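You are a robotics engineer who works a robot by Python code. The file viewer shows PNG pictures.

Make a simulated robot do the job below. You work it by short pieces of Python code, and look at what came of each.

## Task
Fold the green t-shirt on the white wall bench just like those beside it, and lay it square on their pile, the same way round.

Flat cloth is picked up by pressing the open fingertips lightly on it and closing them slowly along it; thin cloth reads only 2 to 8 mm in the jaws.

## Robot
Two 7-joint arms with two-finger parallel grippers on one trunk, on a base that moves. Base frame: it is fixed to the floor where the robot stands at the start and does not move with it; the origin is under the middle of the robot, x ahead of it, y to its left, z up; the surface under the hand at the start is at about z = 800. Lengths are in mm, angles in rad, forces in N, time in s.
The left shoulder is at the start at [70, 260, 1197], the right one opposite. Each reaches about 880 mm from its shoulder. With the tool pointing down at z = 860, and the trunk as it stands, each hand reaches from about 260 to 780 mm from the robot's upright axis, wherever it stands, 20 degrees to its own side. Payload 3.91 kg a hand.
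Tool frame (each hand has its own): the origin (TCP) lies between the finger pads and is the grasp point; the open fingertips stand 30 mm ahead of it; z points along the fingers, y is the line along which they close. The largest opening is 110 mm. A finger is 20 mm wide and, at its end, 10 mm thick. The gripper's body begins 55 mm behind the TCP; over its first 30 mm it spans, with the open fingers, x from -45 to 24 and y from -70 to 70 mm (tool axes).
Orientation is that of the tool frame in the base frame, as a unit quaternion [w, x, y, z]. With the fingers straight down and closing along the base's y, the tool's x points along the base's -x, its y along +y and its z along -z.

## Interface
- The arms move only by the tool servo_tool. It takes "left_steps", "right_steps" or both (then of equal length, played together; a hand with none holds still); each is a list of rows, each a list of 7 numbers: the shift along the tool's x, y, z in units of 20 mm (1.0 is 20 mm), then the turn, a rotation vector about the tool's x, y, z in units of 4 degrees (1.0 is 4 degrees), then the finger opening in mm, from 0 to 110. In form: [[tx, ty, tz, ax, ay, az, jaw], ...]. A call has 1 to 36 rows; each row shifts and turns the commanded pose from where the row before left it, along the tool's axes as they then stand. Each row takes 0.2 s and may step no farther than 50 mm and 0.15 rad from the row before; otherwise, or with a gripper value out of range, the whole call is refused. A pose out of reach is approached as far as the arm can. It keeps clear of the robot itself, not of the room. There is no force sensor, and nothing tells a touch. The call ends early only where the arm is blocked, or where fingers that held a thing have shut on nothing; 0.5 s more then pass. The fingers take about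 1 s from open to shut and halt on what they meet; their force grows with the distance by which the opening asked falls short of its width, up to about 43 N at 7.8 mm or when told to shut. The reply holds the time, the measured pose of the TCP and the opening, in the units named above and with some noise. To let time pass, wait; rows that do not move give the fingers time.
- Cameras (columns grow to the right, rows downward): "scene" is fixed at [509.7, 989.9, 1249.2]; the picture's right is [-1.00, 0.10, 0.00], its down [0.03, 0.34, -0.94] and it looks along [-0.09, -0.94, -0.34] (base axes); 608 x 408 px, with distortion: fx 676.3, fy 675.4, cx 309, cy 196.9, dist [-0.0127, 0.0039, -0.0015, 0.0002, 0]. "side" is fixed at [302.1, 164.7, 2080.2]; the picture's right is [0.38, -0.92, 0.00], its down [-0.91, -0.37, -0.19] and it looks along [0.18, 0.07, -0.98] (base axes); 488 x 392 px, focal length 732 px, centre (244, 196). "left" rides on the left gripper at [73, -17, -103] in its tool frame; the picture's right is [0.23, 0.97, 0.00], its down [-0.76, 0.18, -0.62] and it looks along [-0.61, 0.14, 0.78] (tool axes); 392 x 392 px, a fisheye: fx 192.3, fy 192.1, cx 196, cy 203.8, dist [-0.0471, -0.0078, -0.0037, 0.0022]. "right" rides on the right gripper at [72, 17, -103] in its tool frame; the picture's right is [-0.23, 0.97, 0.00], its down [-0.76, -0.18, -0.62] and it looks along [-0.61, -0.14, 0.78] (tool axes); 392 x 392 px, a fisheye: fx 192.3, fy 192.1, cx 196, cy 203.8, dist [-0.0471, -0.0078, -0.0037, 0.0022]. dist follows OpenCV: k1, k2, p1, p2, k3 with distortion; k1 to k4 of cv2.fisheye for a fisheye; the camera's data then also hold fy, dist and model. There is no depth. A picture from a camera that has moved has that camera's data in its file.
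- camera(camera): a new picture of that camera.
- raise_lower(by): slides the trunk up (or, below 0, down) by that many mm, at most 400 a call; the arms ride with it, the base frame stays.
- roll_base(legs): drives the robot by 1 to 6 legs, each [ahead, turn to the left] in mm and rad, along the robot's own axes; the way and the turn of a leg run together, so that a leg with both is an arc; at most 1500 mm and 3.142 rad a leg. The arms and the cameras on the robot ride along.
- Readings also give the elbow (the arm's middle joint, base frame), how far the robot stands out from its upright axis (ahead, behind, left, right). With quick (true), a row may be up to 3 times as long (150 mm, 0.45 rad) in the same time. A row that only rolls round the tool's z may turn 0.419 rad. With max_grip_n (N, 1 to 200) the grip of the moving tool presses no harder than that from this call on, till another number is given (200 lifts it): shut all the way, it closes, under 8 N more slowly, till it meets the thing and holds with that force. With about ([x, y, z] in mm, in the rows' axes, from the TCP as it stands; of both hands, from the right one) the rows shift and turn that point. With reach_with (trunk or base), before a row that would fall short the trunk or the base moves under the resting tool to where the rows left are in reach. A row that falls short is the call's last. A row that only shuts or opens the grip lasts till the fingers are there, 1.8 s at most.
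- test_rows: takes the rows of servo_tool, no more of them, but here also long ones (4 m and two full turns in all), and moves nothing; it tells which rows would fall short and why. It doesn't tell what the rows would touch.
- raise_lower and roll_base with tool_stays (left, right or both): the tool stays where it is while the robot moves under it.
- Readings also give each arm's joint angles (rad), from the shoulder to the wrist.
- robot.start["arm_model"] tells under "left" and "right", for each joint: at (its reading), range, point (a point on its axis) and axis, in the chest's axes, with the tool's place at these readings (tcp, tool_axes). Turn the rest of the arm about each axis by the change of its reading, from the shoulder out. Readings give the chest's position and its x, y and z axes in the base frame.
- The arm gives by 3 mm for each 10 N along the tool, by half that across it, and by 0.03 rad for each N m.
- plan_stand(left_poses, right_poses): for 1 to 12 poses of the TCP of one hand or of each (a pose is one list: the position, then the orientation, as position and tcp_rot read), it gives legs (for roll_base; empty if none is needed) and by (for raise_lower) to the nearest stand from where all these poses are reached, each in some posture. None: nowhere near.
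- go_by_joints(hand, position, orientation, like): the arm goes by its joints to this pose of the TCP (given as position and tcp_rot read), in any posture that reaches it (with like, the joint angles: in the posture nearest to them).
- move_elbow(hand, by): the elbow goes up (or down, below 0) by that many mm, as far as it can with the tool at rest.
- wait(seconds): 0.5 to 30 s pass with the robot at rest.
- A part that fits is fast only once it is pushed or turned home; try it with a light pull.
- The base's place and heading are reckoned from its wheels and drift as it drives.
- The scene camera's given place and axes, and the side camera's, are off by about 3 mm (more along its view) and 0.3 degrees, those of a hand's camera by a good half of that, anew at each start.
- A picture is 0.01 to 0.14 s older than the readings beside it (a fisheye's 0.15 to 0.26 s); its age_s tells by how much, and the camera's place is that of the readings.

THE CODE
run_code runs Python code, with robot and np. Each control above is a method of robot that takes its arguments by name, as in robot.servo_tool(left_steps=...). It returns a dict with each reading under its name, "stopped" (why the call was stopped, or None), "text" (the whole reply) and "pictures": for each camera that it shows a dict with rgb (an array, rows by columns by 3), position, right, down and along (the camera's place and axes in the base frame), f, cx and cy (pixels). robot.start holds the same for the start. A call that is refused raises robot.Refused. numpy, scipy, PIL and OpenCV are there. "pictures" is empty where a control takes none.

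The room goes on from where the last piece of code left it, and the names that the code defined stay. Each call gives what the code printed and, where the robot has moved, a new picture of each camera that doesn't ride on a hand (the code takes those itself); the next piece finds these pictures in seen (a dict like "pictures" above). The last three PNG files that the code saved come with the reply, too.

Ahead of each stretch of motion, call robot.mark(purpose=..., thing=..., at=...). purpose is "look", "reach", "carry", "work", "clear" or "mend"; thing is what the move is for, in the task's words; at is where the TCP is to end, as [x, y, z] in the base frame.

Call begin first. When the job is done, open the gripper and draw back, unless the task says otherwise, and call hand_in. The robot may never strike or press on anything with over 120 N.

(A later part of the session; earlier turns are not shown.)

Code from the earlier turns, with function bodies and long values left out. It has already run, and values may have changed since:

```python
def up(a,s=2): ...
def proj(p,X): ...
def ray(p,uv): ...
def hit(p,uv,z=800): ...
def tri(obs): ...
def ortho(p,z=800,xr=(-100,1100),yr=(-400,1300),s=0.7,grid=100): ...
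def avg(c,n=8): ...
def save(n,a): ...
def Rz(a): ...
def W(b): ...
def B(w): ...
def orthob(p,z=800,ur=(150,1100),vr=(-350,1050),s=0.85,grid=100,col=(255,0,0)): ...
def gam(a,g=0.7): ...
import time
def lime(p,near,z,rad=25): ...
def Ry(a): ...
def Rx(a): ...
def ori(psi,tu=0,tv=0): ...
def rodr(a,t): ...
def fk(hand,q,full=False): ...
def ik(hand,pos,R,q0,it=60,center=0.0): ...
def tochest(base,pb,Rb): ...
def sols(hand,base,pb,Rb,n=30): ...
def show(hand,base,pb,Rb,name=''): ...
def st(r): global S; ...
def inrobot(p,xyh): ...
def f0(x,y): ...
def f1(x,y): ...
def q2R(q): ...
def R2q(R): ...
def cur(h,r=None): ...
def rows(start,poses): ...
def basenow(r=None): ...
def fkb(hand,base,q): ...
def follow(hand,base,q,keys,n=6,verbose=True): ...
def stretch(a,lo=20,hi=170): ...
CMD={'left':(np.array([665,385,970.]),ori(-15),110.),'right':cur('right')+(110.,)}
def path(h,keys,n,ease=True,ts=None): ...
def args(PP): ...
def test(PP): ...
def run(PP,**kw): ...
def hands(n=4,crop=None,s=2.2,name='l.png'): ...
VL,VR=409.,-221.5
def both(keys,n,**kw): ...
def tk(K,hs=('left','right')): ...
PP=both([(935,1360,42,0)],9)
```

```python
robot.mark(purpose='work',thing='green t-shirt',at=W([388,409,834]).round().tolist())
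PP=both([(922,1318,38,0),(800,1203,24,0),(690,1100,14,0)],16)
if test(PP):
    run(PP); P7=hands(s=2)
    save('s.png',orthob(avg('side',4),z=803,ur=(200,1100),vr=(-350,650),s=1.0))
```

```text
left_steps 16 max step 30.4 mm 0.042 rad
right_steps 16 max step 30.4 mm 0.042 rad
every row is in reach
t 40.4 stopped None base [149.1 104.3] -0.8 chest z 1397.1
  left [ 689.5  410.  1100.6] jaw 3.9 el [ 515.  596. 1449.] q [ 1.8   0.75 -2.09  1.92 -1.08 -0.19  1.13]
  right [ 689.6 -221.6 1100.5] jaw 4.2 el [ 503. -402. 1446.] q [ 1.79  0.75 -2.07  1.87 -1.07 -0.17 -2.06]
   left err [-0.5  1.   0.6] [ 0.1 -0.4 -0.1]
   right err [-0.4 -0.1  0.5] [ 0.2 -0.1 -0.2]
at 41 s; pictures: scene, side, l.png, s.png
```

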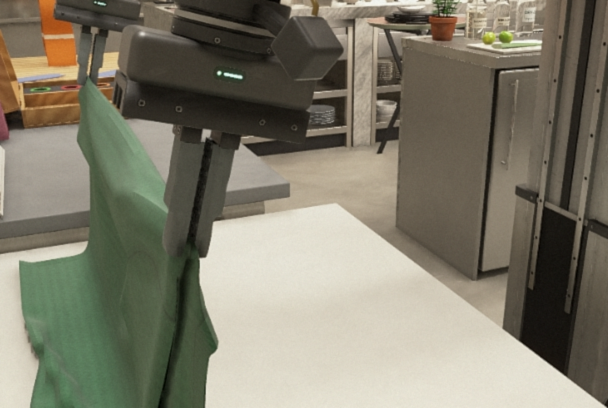

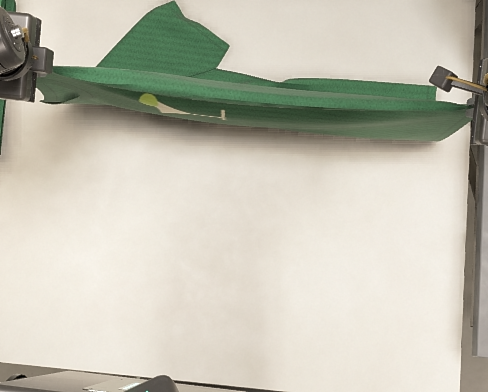

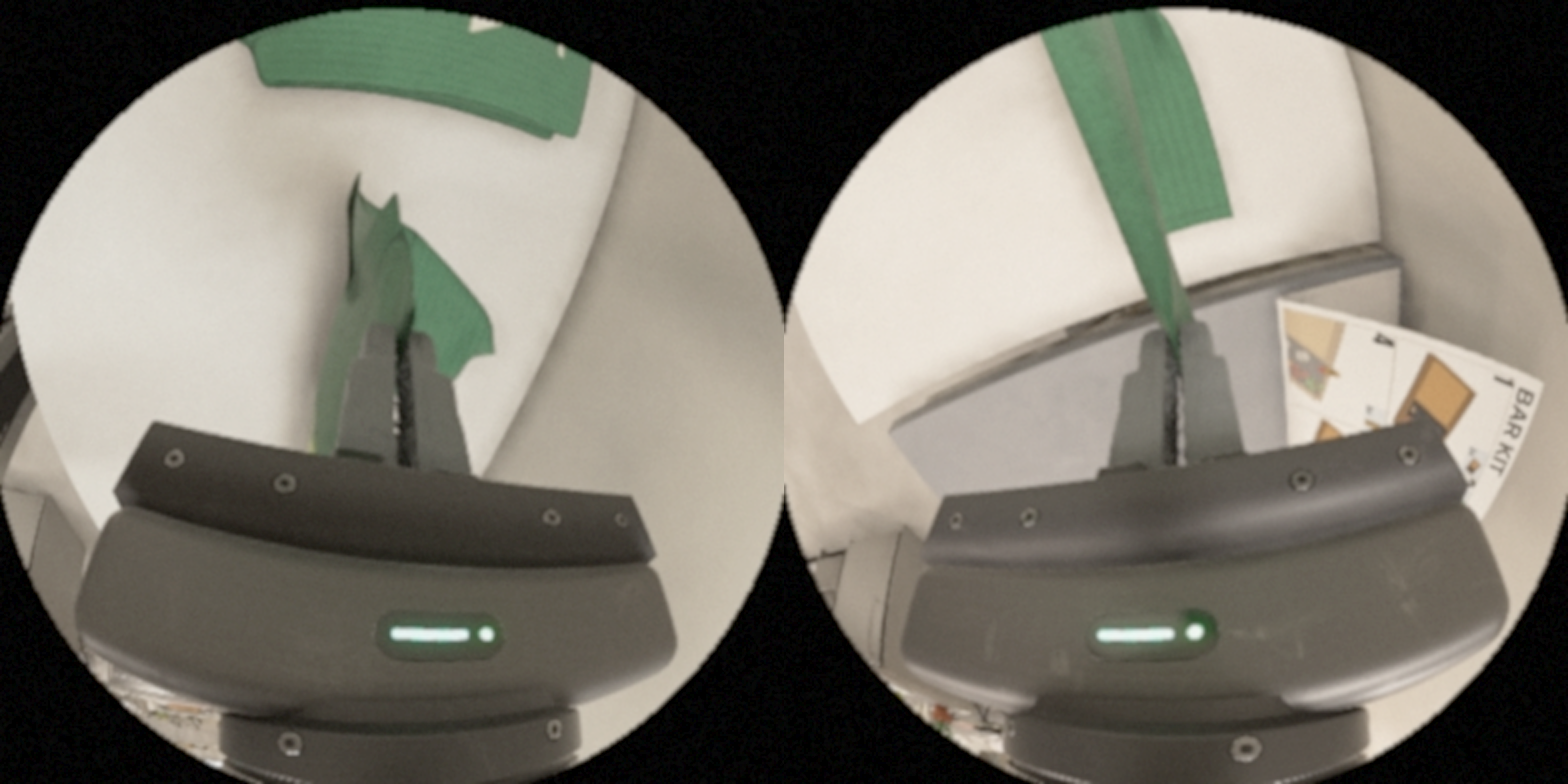

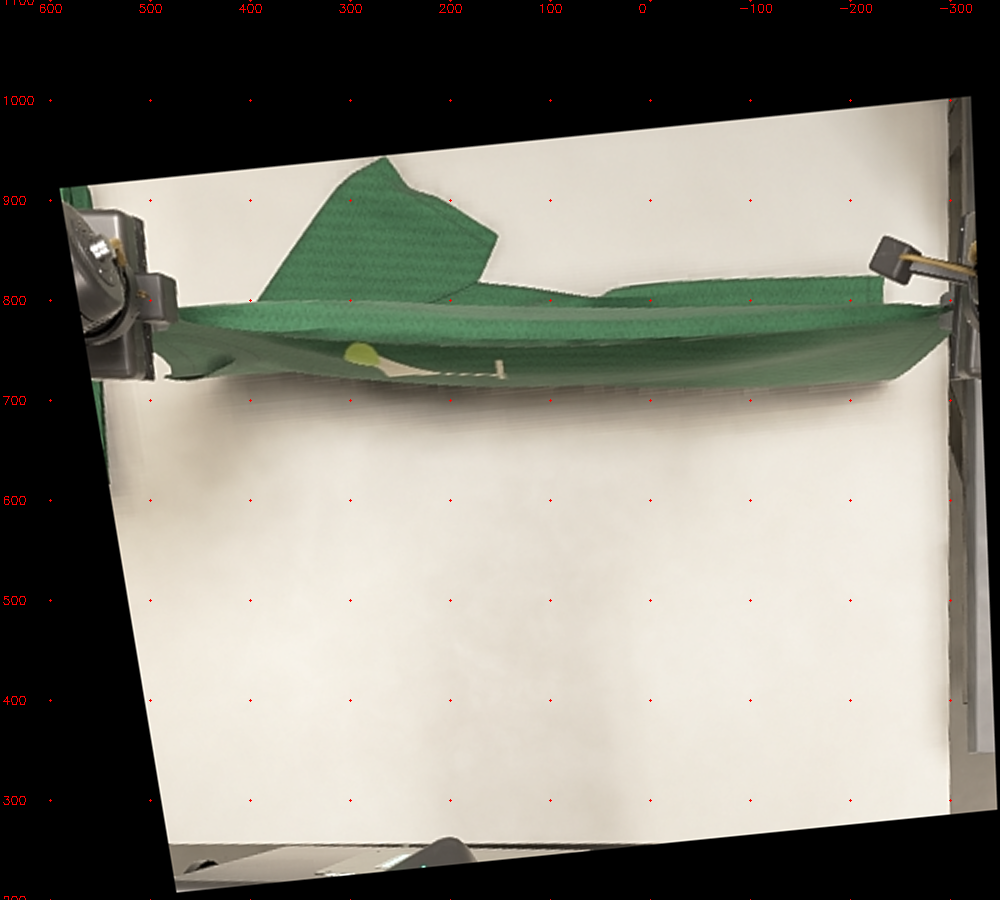

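```python
sd=avg('side',12); sc=avg('scene',12)
save('s.png',stretch(up(sd['rgb'][0:130,80:340],5),20,200))
save('r.png',stretch(up(sc['rgb'][200:408,0:200],5),20,200))
save('l.png',stretch(up(avg('left',10)['rgb'][70:230,140:280],6),20,200))
```

```text
at 41 s; pictures: s.png, r.png, l.png
```

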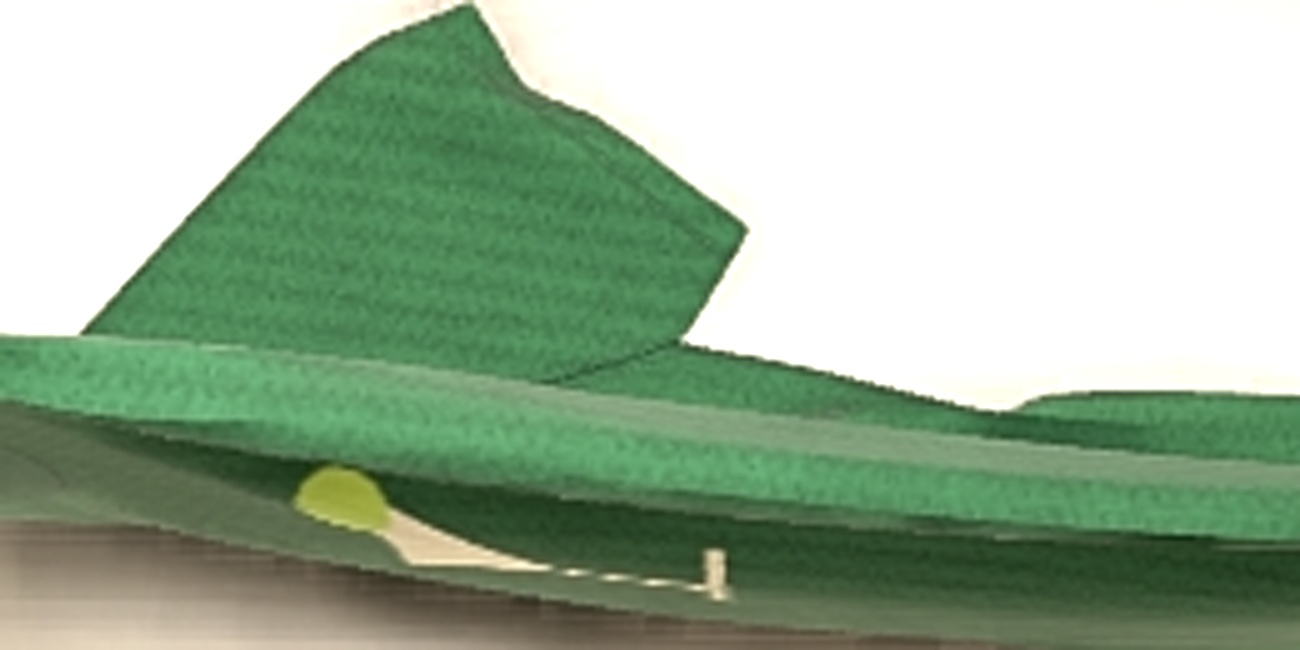

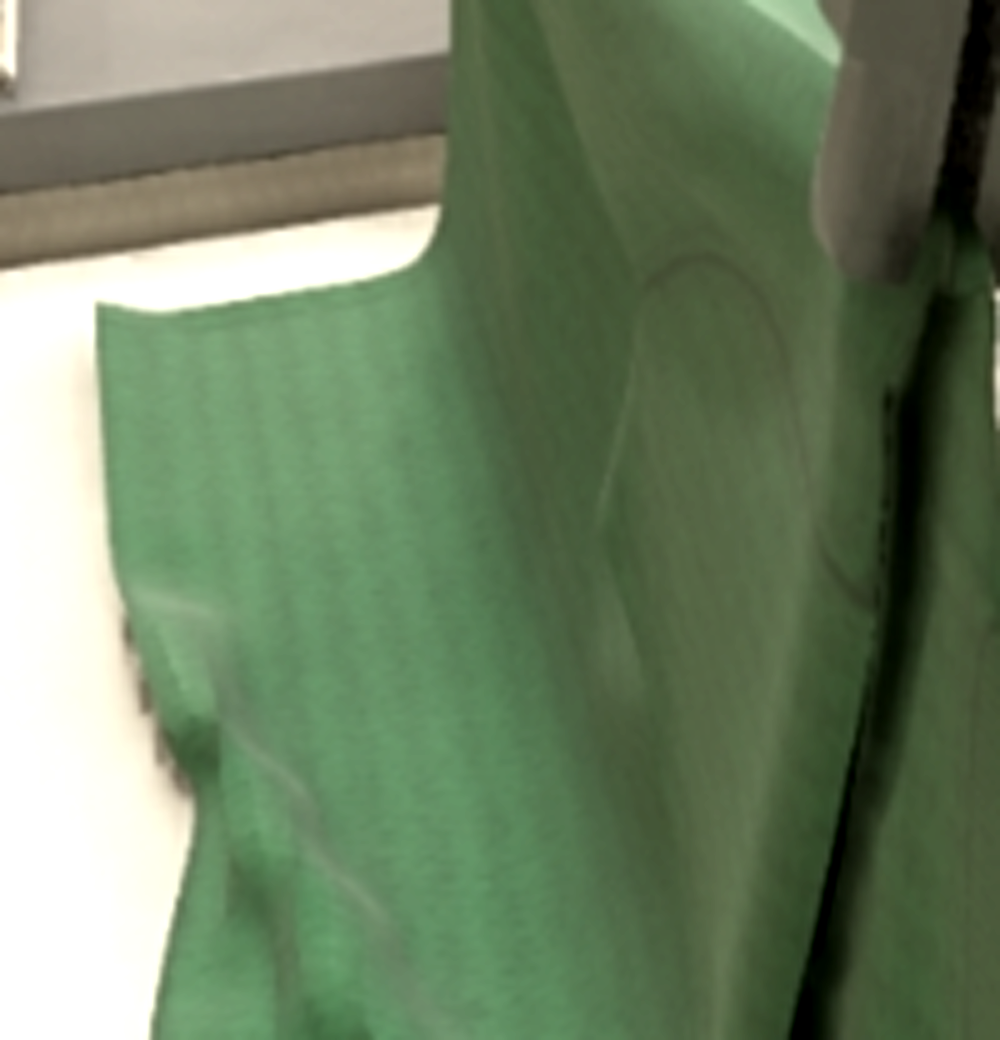

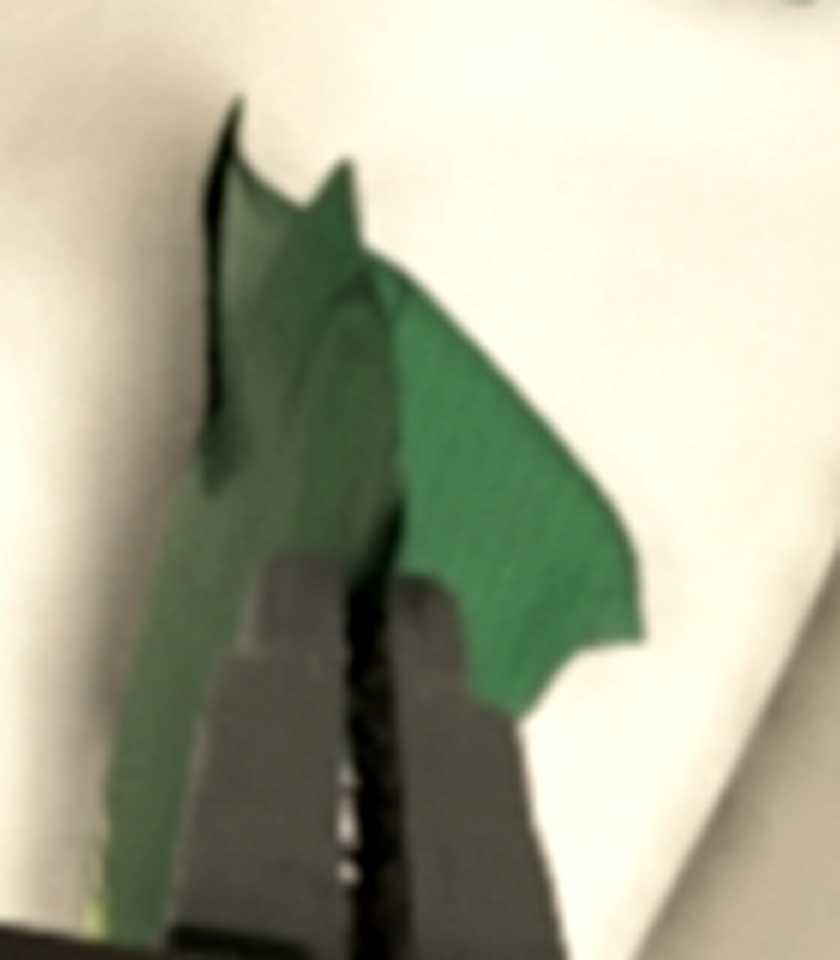

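```python
rr=avg('right',16)
save('r.png',stretch(up(rr['rgb'][0:140,150:260],7),20,200))
save('s.png',stretch(up(sd['rgb'][55:125,250:460],6),20,200))
print([ (B(t[0]),t[1]) for t in [tri([(sc,np.array([97/5-.4,303/5+199.6])),(rr,np.array([(1233-784)/2-.25,216/2-.25])),(sd,np.array([435.5,86.]))])]])
ll=avg('left',8)
print([ (B(t[0]),t[1]) for t in [tri([(ll,np.array([645/6+139.6,638/6+69.6])),(sd,np.array([470/5+79.6,3/5-.4]))])]])
```

```text
[(array([ 824.25819256, -230.06042243,  811.02640469]), [array([1.2, 0.2]), array([-0.6,  0.3]), array([ 0.1, -1.7])])]
[(array([940.75724922, 265.04401318, 817.6885853 ]), [array([-1.4, -0.1]), array([-0.6, -2.1])])]
at 41 s; pictures: r.png, s.png
```

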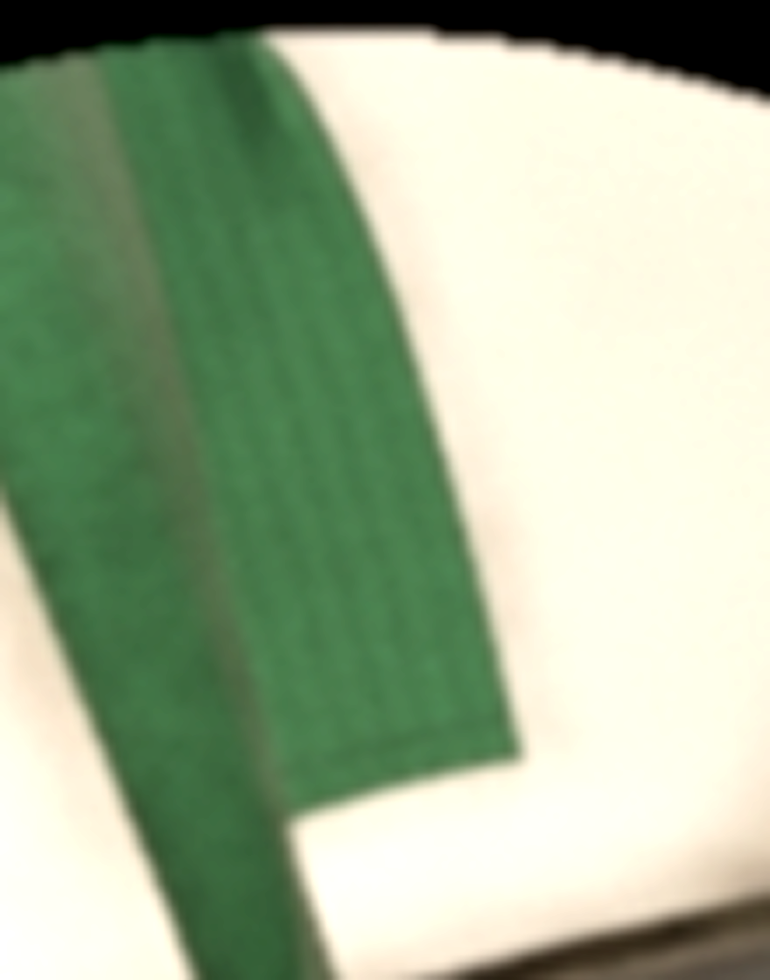

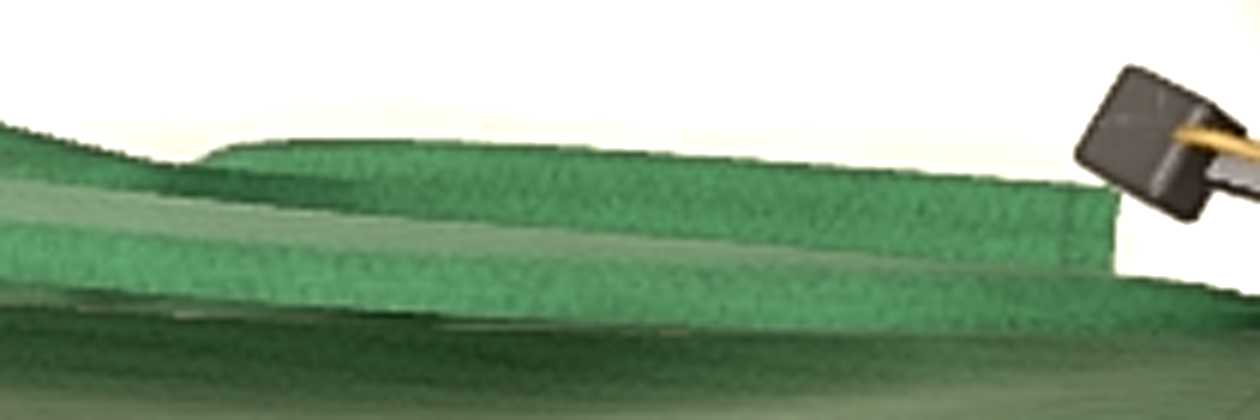

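```python
PP=both([(570,992,10,0),(460,885,16,0),(410,851,19,0),(386,842,19,0)],20)
if test(PP):
    run(PP); P7=hands(s=2)
    save('s.png',orthob(avg('side',4),z=803,ur=(200,1100),vr=(-350,650),s=1.0))
```

```text
left_steps 20 max step 25.7 mm 0.022 rad
right_steps 20 max step 25.7 mm 0.022 rad
every row is in reach
t 46.0 stopped None base [149.1 104.3] -0.8 chest z 1396.6
  left [385.4 409.6 842.3] jaw 3.9 el [ 343.  660. 1197.] q [ 0.6   0.99 -2.1   2.13  0.4  -1.1  -0.06]
  right [ 386.1 -221.1  842.9] jaw 4.2 el [ 393. -445. 1220.] q [ 0.9   0.89 -2.48  2.12  0.42 -1.08 -2.99]
   left err [-0.6  0.6  0.3] [ 0.1 -0.   0.1]
   right err [0.1 0.4 0.9] [ 0.1  0.2 -0.2]
at 46 s; pictures: scene, side, l.png, s.png
```

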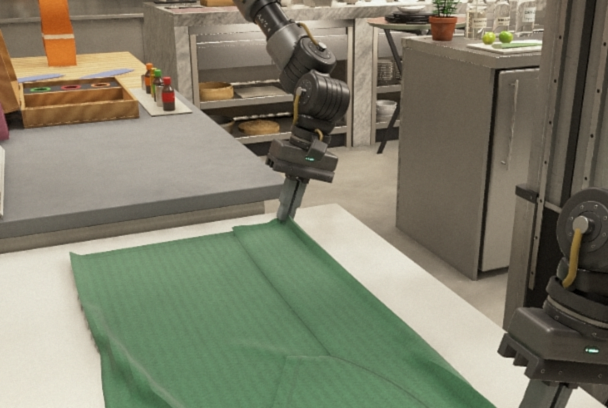

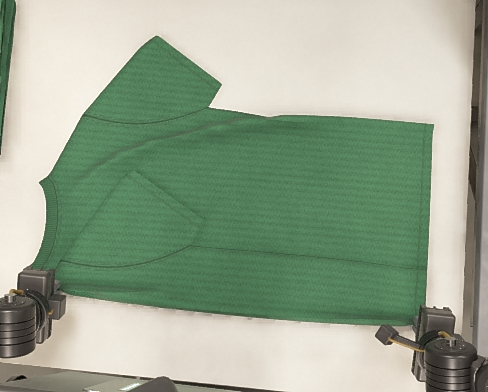

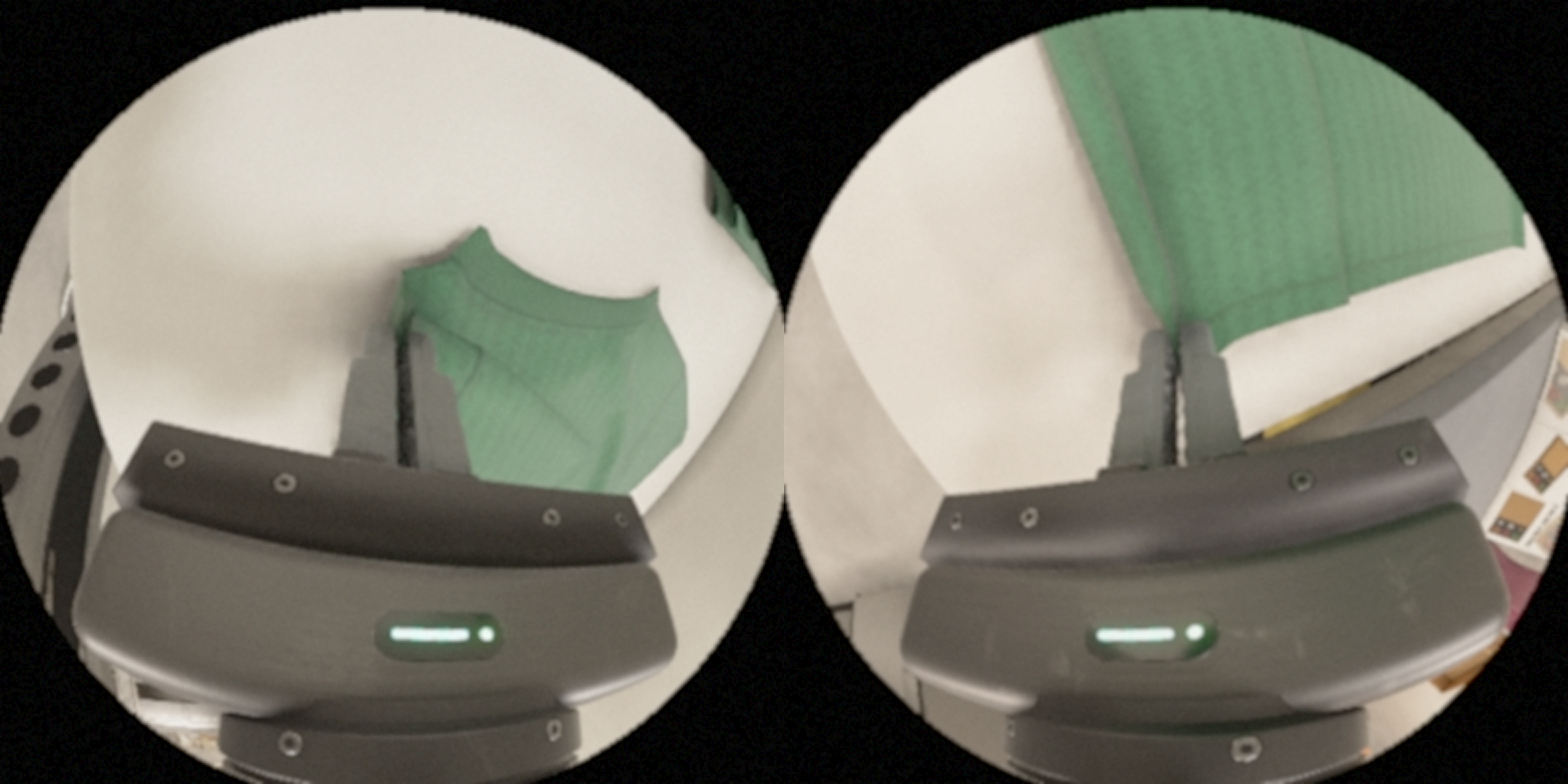

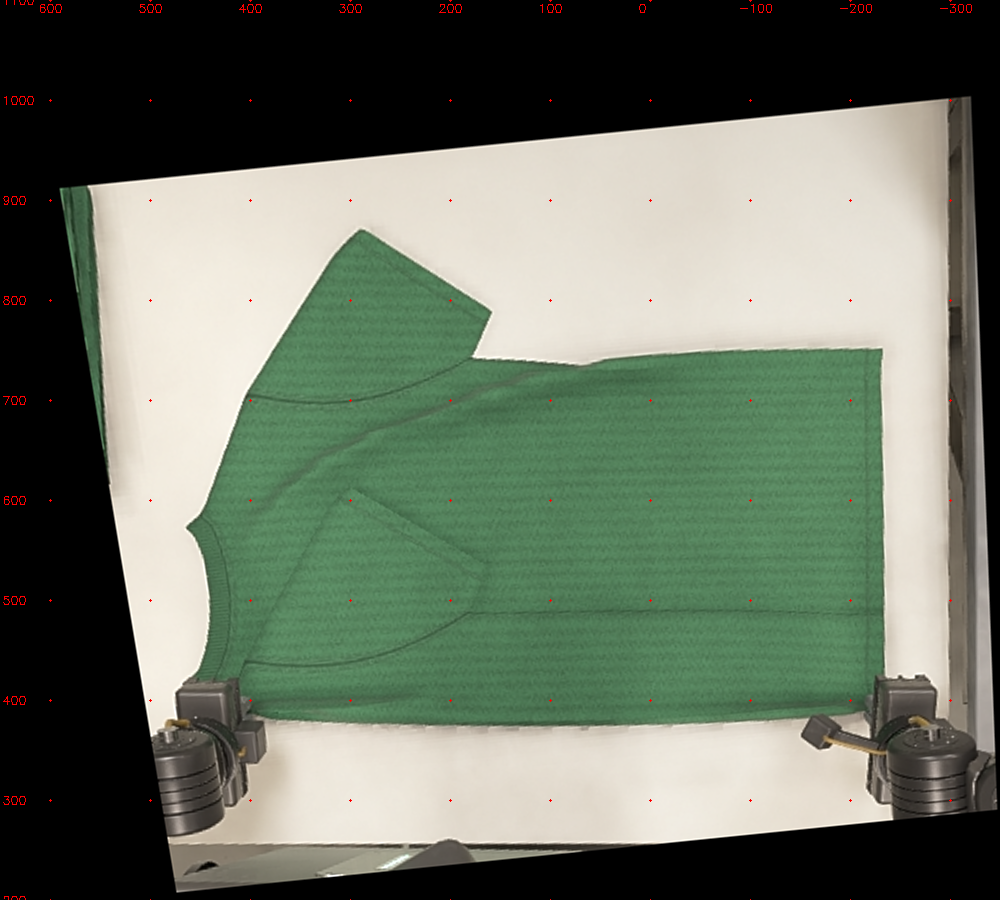

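```python
robot.mark(purpose='clear',thing='green t-shirt',at=W([385,409,900]).round().tolist())
PP={h:[(np.array([386,v,842.]),ori(-90,19),22),(np.array([384,v,846.]),ori(-90,19),40)] for h,v in (('left',VL),('right',VR))}
keep=dict(CMD)
for h in PP: CMD[h]=PP[h][-1]
Q={'left':path('left',[((384,VL,885),ori(-90,14),40),((480,385,945),ori(-90,6),44),((834,286,967),ori(-90,0),44)],18),
   'right':path('right',[((384,VR,885),ori(-90,14),40),((470,-219,945),ori(-90,6),40),((724,-212,967),ori(-90,0),40)],18)}
CMD.update(keep)
if test({h:PP[h]+Q[h] for h in PP}):
    run({h:PP[h]+Q[h][:4] for h in PP})
    P8=hands(s=2)
    robot.mark(purpose='reach',thing='green t-shirt',at=W([834,286,832]).round().tolist())
    run({h:Q[h][4:] for h in PP})
    save('s.png',orthob(avg('side',6),z=804,ur=(250,950),vr=(-330,560),s=1.35))
```

```text
left_steps 20 max step 43.2 mm 0.047 rad
right_steps 20 max step 33.8 mm 0.040 rad
every row is in reach
t 48.7 stopped None base [149.2 104.3] -0.8 chest z 1397.6
  left [399.6 405.9 911. ] jaw 40.0 el [ 437.  640. 1257.] q [ 1.05  0.91 -2.17  2.33 -0.78 -1.08  1.11]
  right [ 389.2 -220.8  900. ] jaw 40.0 el [ 419. -455. 1273.] q [ 1.12  0.94 -2.39  2.29 -0.36 -1.07 -2.37]
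   left err [-0.8  1.  -0.1] [ 0.1 -0.1 -0. ]
   right err [0.2 0.5 0.4] [ 0.2  0.  -0.2]
t 52.8 stopped None base [149.1 104.3] -0.8 chest z 1396.9
  left [833.6 286.5 967.3] jaw 43.9 el [ 582.  299. 1294.] q [ 1.36 -0.1  -2.49  0.3  -0.95  0.74  0.76]
  right [ 724.1 -212.2  968.1] jaw 40.0 el [ 552. -327. 1348.] q [ 1.47  0.52 -2.03  1.29 -1.05  0.05 -2.35]
   left err [-0.4  0.5  0.3] [-0.2 -0.1 -0.1]
   right err [ 0.1 -0.2  1.1] [-0.  -0.2 -0. ]
at 53 s; pictures: scene, side, l.png, s.png
```

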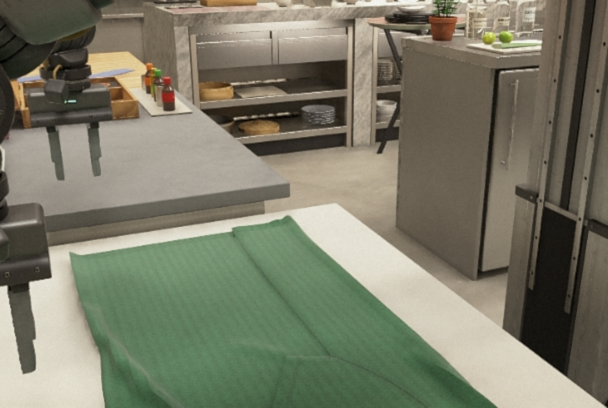

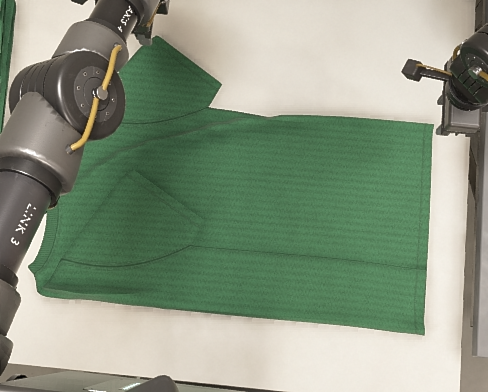

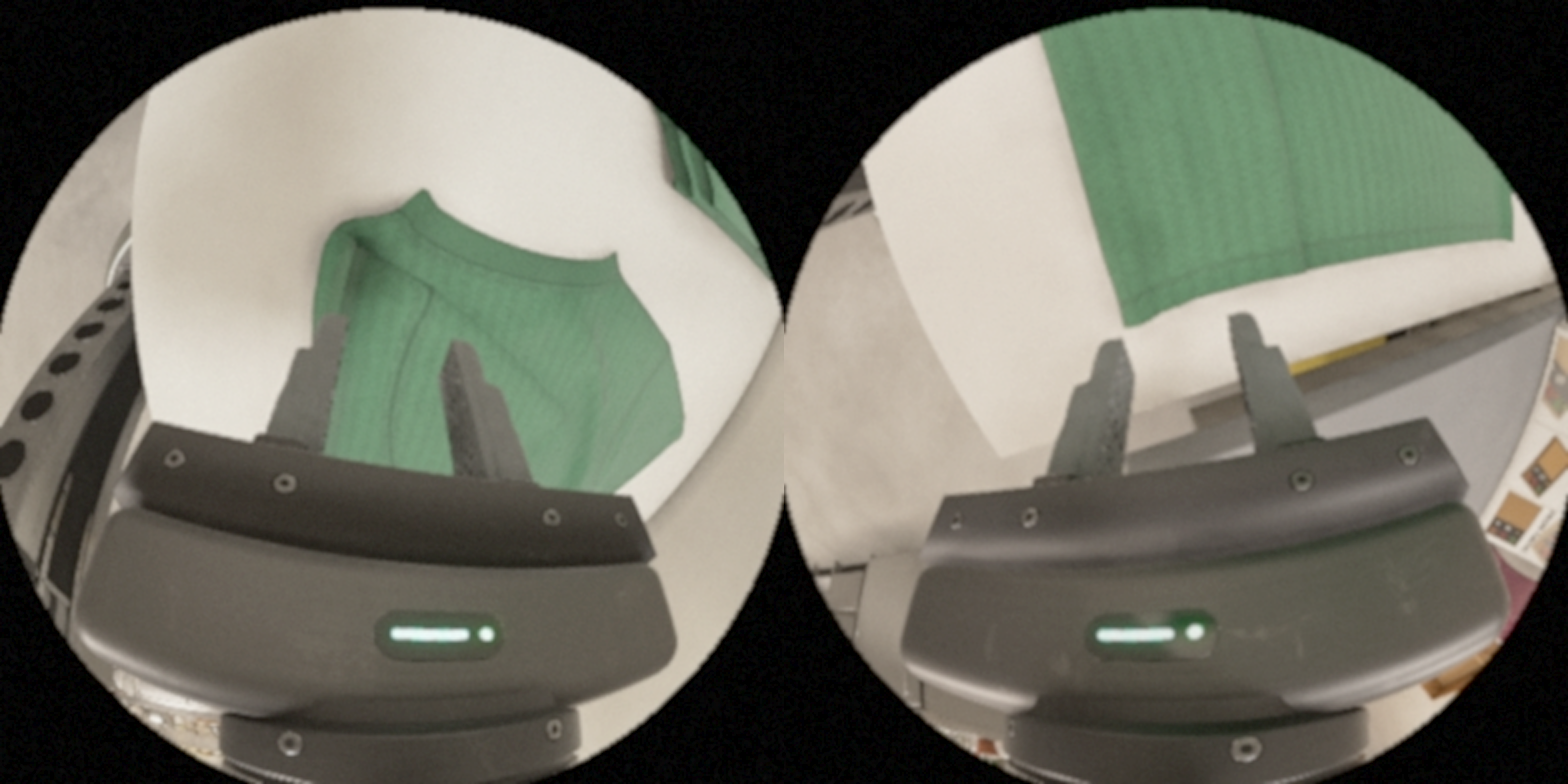

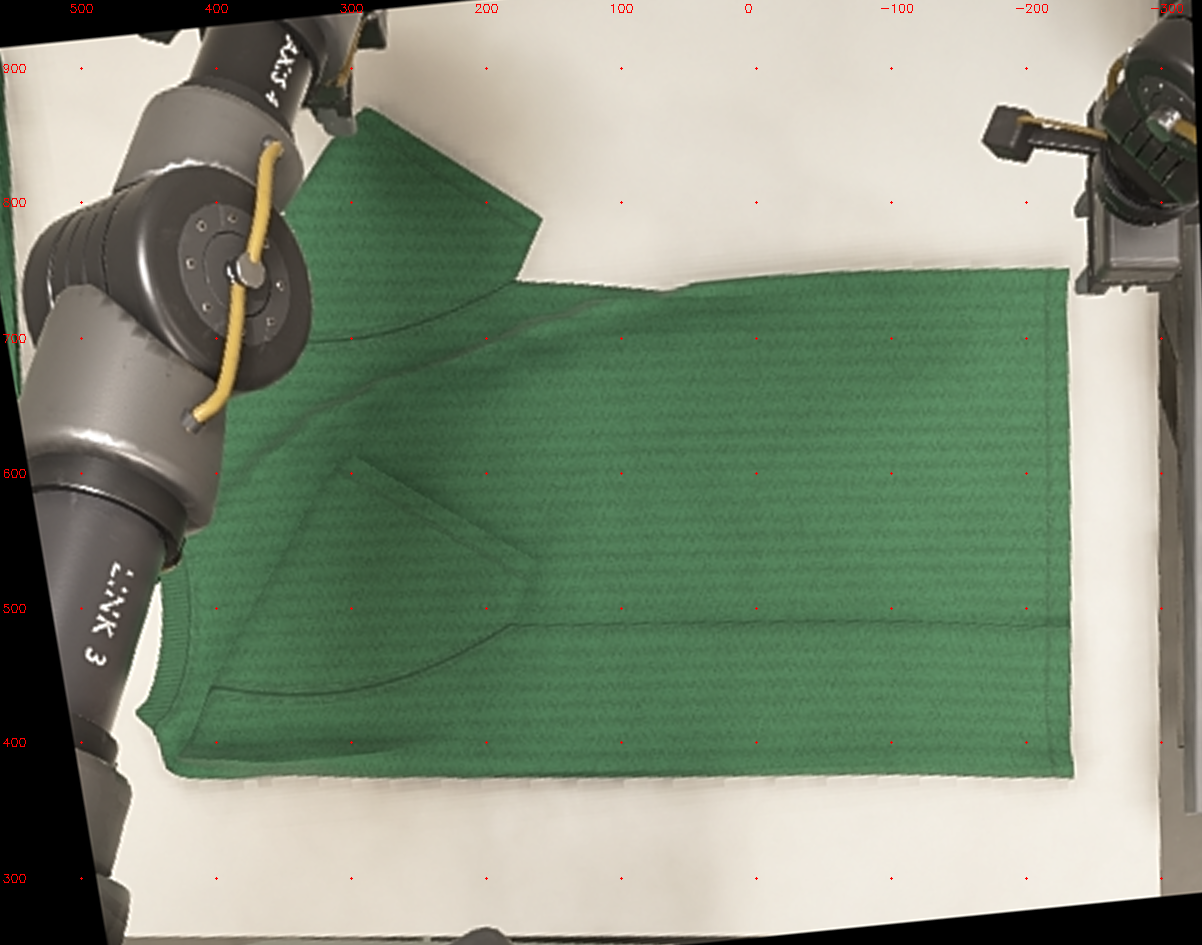

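```python
r=robot.raise_lower(by=-112); st(r)
for h in CMD: CMD[h]=(cur(h)[0],CMD[h][1],CMD[h][2])
P9={c:avg(c,6) for c in ['left','right']}
save('s.png',np.hstack([gam(orthob(P9['left'],z=803,ur=(660,920),vr=(170,410),s=2.5,grid=50)),gam(orthob(P9['right'],z=803,ur=(600,860),vr=(-320,-80),s=2.5,grid=50))]))
save('l.png',np.hstack([gam(up(P9[c]['rgb'],2),0.7) for c in P9]))
```

```text
t 54.9 stopped None base [149.1 104.3] -0.8 chest z 1284.6
  left [833.3 286.4 856.2] jaw 43.9 el [ 582.  299. 1182.] q [ 1.36 -0.1  -2.49  0.3  -0.96  0.73  0.76]
  right [ 723.6 -212.4  856.9] jaw 40.0 el [ 552. -327. 1237.] q [ 1.47  0.52 -2.04  1.29 -1.05  0.05 -2.35]
at 55 s; pictures: scene, side, s.png, l.png
```

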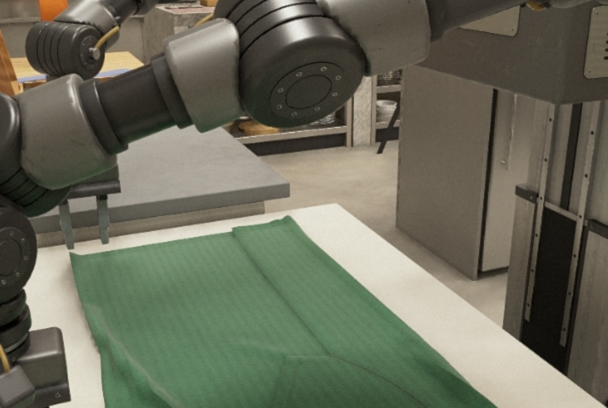

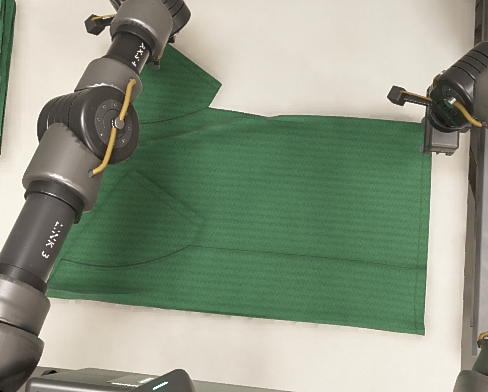

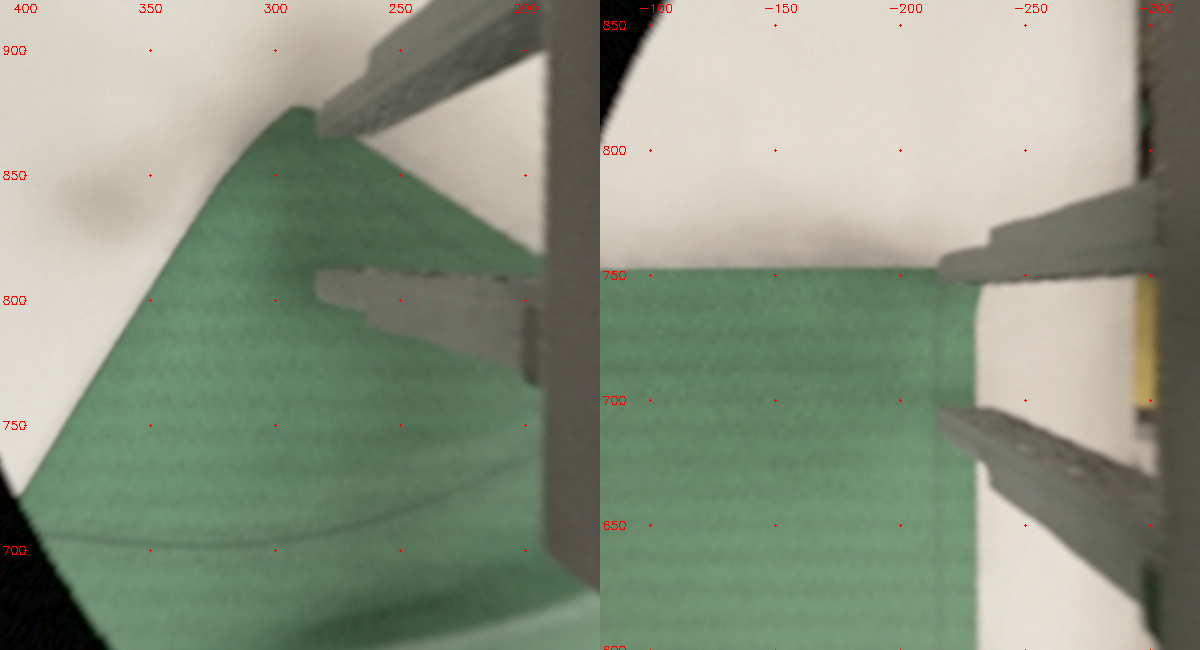

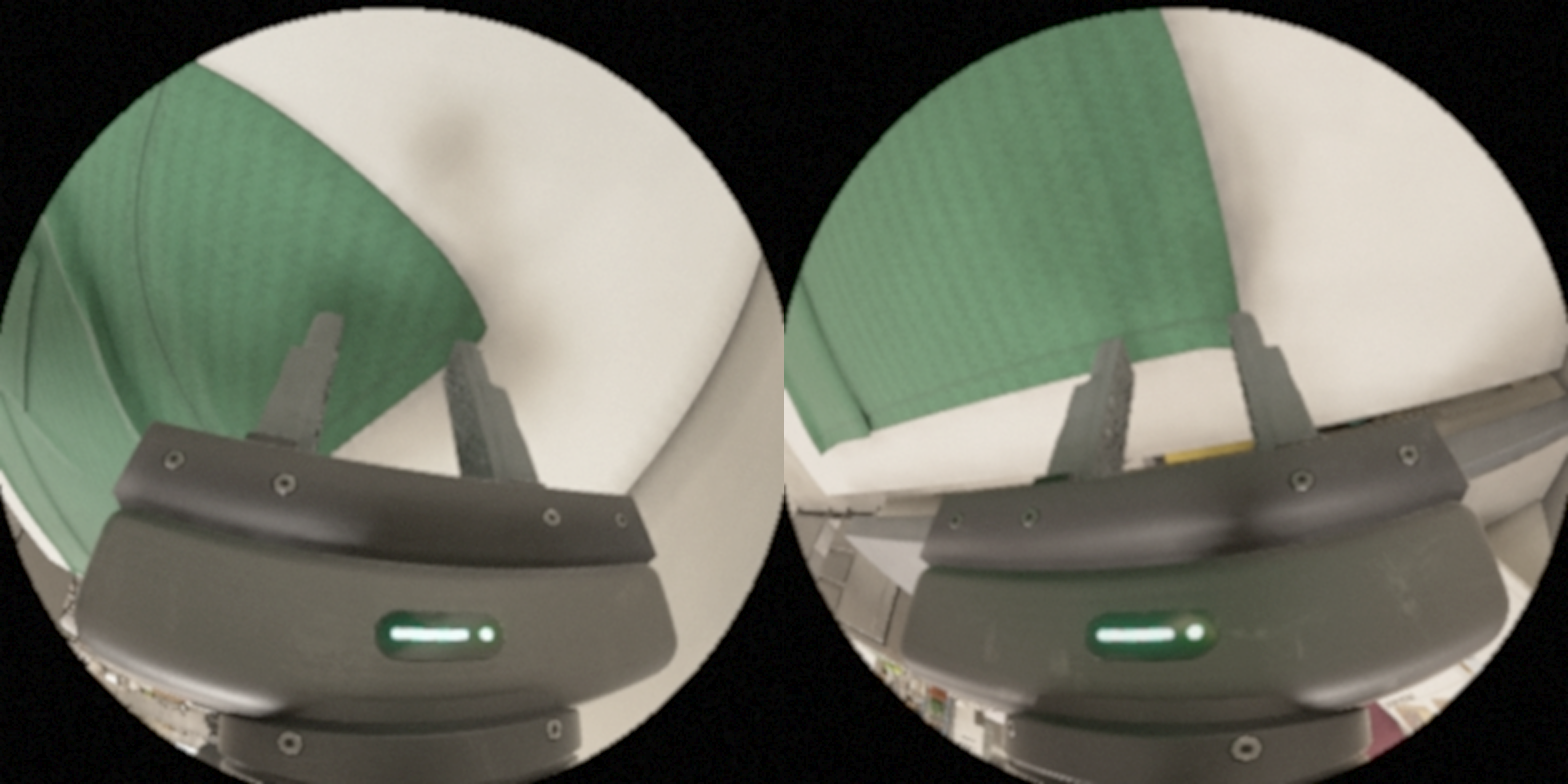

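```python
PP={'left':path('left',[((832,290,831),ori(-90),44)],5),'right':path('right',[((722,-213,830),ori(-90),40)],5)}
if test(PP):
    run(PP)
    if 0.6<cur('left')[0][2]-831<4.5 and 0.6<cur('right')[0][2]-830<4.5:
        PP={'left':[CMD['left'][:2]+(j,) for j in [39,34,29,24,19,14,0]],'right':[CMD['right'][:2]+(j,) for j in [36,32,27,22,18,14,0]]}
        run(PP)
    P9=hands(crop=(60,280,90,310),s=3.2)
```

```text
left_steps 5 max step 6.5 mm 0.000 rad
right_steps 5 max step 6.9 mm 0.000 rad
left hand would fall short: row 5 (row 5: joint 3 at its end (1 is at the shoulder); short by 4.0 mm and 0.0 rad; another posture of the arm reaches the last pose; with reach_with the robot looks for a place from which the rows are in reach)
at 55 s; pictures: scene, side
```

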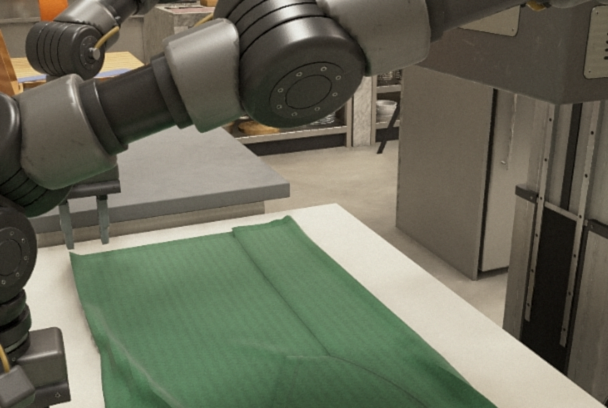

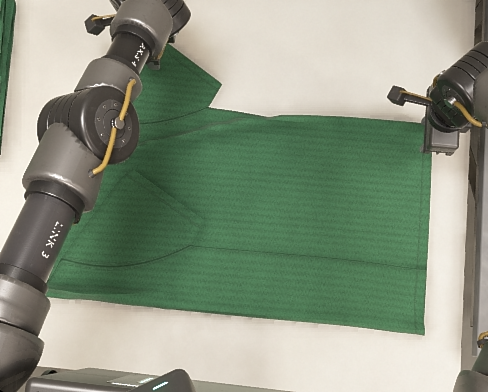

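```python
r=robot.raise_lower(by=-17); st(r)
for h in CMD: CMD[h]=(cur(h)[0],CMD[h][1],CMD[h][2])
PP={'left':path('left',[((831,290,831),ori(-90),44)],3),'right':path('right',[((722,-213,830),ori(-90),40)],3)}
if test(PP):
    run(PP)
    if 0.6<cur('left')[0][2]-831<4.5 and 0.6<cur('right')[0][2]-830<4.5:
        PP={'left':[CMD['left'][:2]+(j,) for j in [39,34,29,24,19,14,0]],'right':[CMD['right'][:2]+(j,) for j in [36,32,27,22,18,14,0]]}
        run(PP)
    P9=hands(crop=(60,280,90,310),s=3.2)
```

```text
t 55.9 stopped None base [149.1 104.3] -0.8 chest z 1268.8
  left [833.2 286.4 839.3] jaw 43.9 el [ 581.  298. 1164.] q [ 1.35 -0.1  -2.5   0.29 -0.95  0.74  0.77]
  right [ 723.5 -212.4  839.4] jaw 40.0 el [ 552. -327. 1220.] q [ 1.47  0.52 -2.03  1.28 -1.05  0.05 -2.35]
left_steps 3 max step 4.0 mm 0.000 rad
right_steps 3 max step 4.0 mm 0.000 rad
every row is in reach
t 56.9 stopped None base [149.2 104.3] -0.8 chest z 1267.3
  left [832.  288.8 833.1] jaw 43.9 el [ 585.  309. 1169.] q [ 1.37 -0.08 -2.48  0.37 -0.92  0.7   0.8 ]
  right [ 722.3 -212.8  831.7] jaw 40.0 el [ 552. -326. 1214.] q [ 1.46  0.52 -2.03  1.28 -1.04  0.04 -2.36]
   left err [ 1.  -1.2  2.1] [-0.3 -0.4 -0.1]
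   right err [0.3 0.2 1.7] [-0.  -0.2 -0. ]
t 64.9 stopped None base [149.1 104.3] -0.8 chest z 1267.2
  left [832.1 290.1 833.2] jaw 4.2 el [ 584.  306. 1167.] q [ 1.37 -0.08 -2.5   0.35 -0.92  0.71  0.8 ]
  right [ 722.1 -213.2  831.8] jaw 2.1 el [ 552. -327. 1214.] q [ 1.46  0.52 -2.03  1.28 -1.04  0.04 -2.36]
   left err [1.1 0.1 2.2] [-0.  -0.3  0.1]
   right err [ 0.1 -0.2  1.8] [ 0.1 -0.3  0.2]
at 65 s; pictures: scene, side, l.png
```

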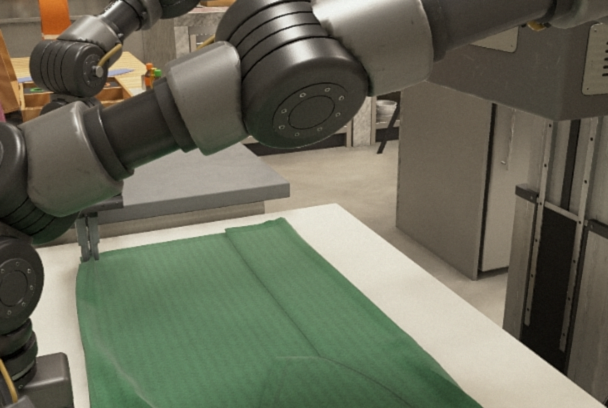

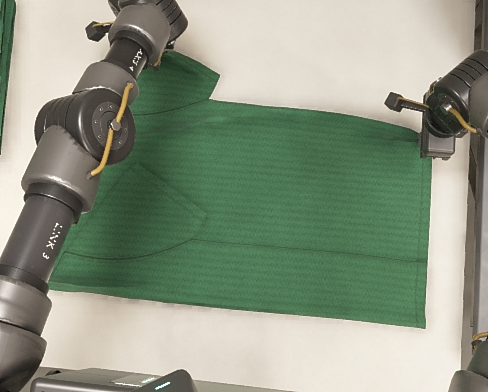

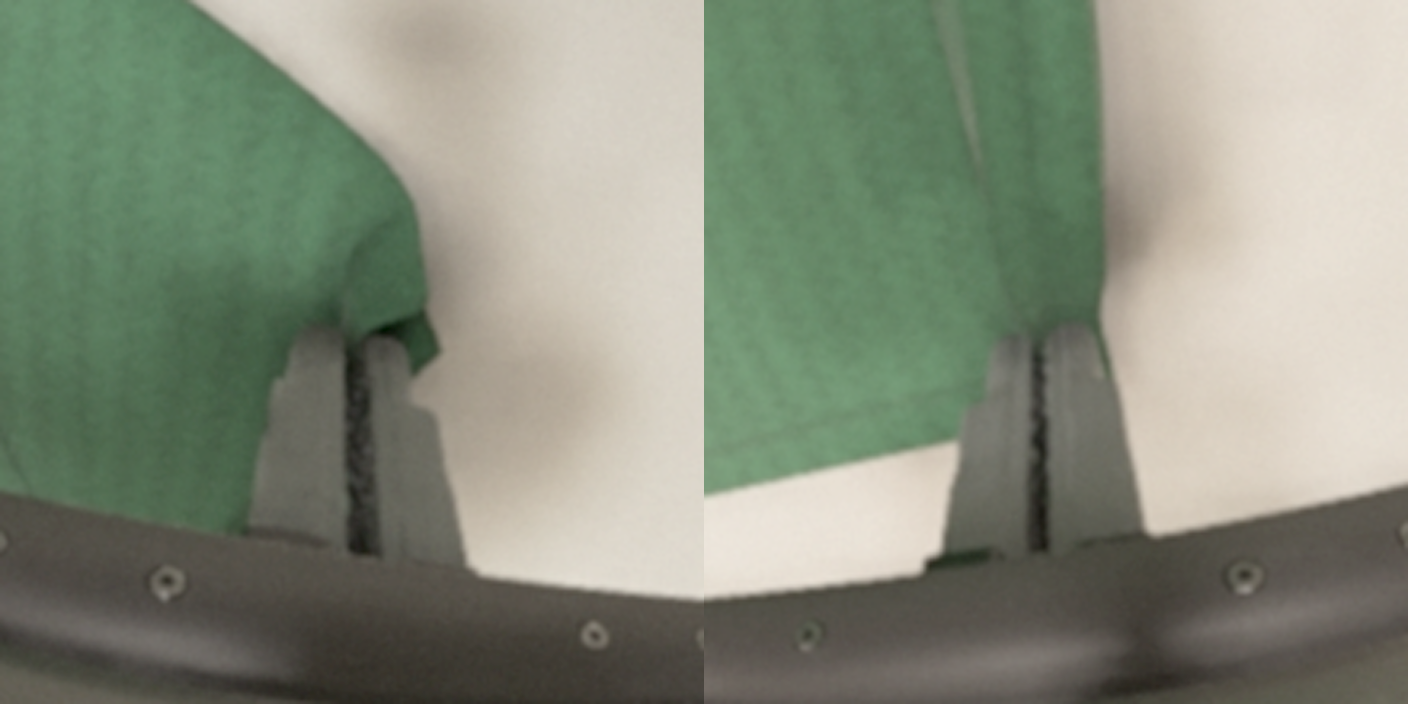

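```python
save('s.png',orthob(avg('side',6),z=804,ur=(250,950),vr=(-330,560),s=1.35))
save('r.png',np.hstack([stretch(up(avg('scene',8)['rgb'][220:320,50:150],7),20,200),stretch(up(avg('right',10)['rgb'][110:210,150:250],7),20,170)]))
```

```text
at 65 s; pictures: s.png, r.png
```

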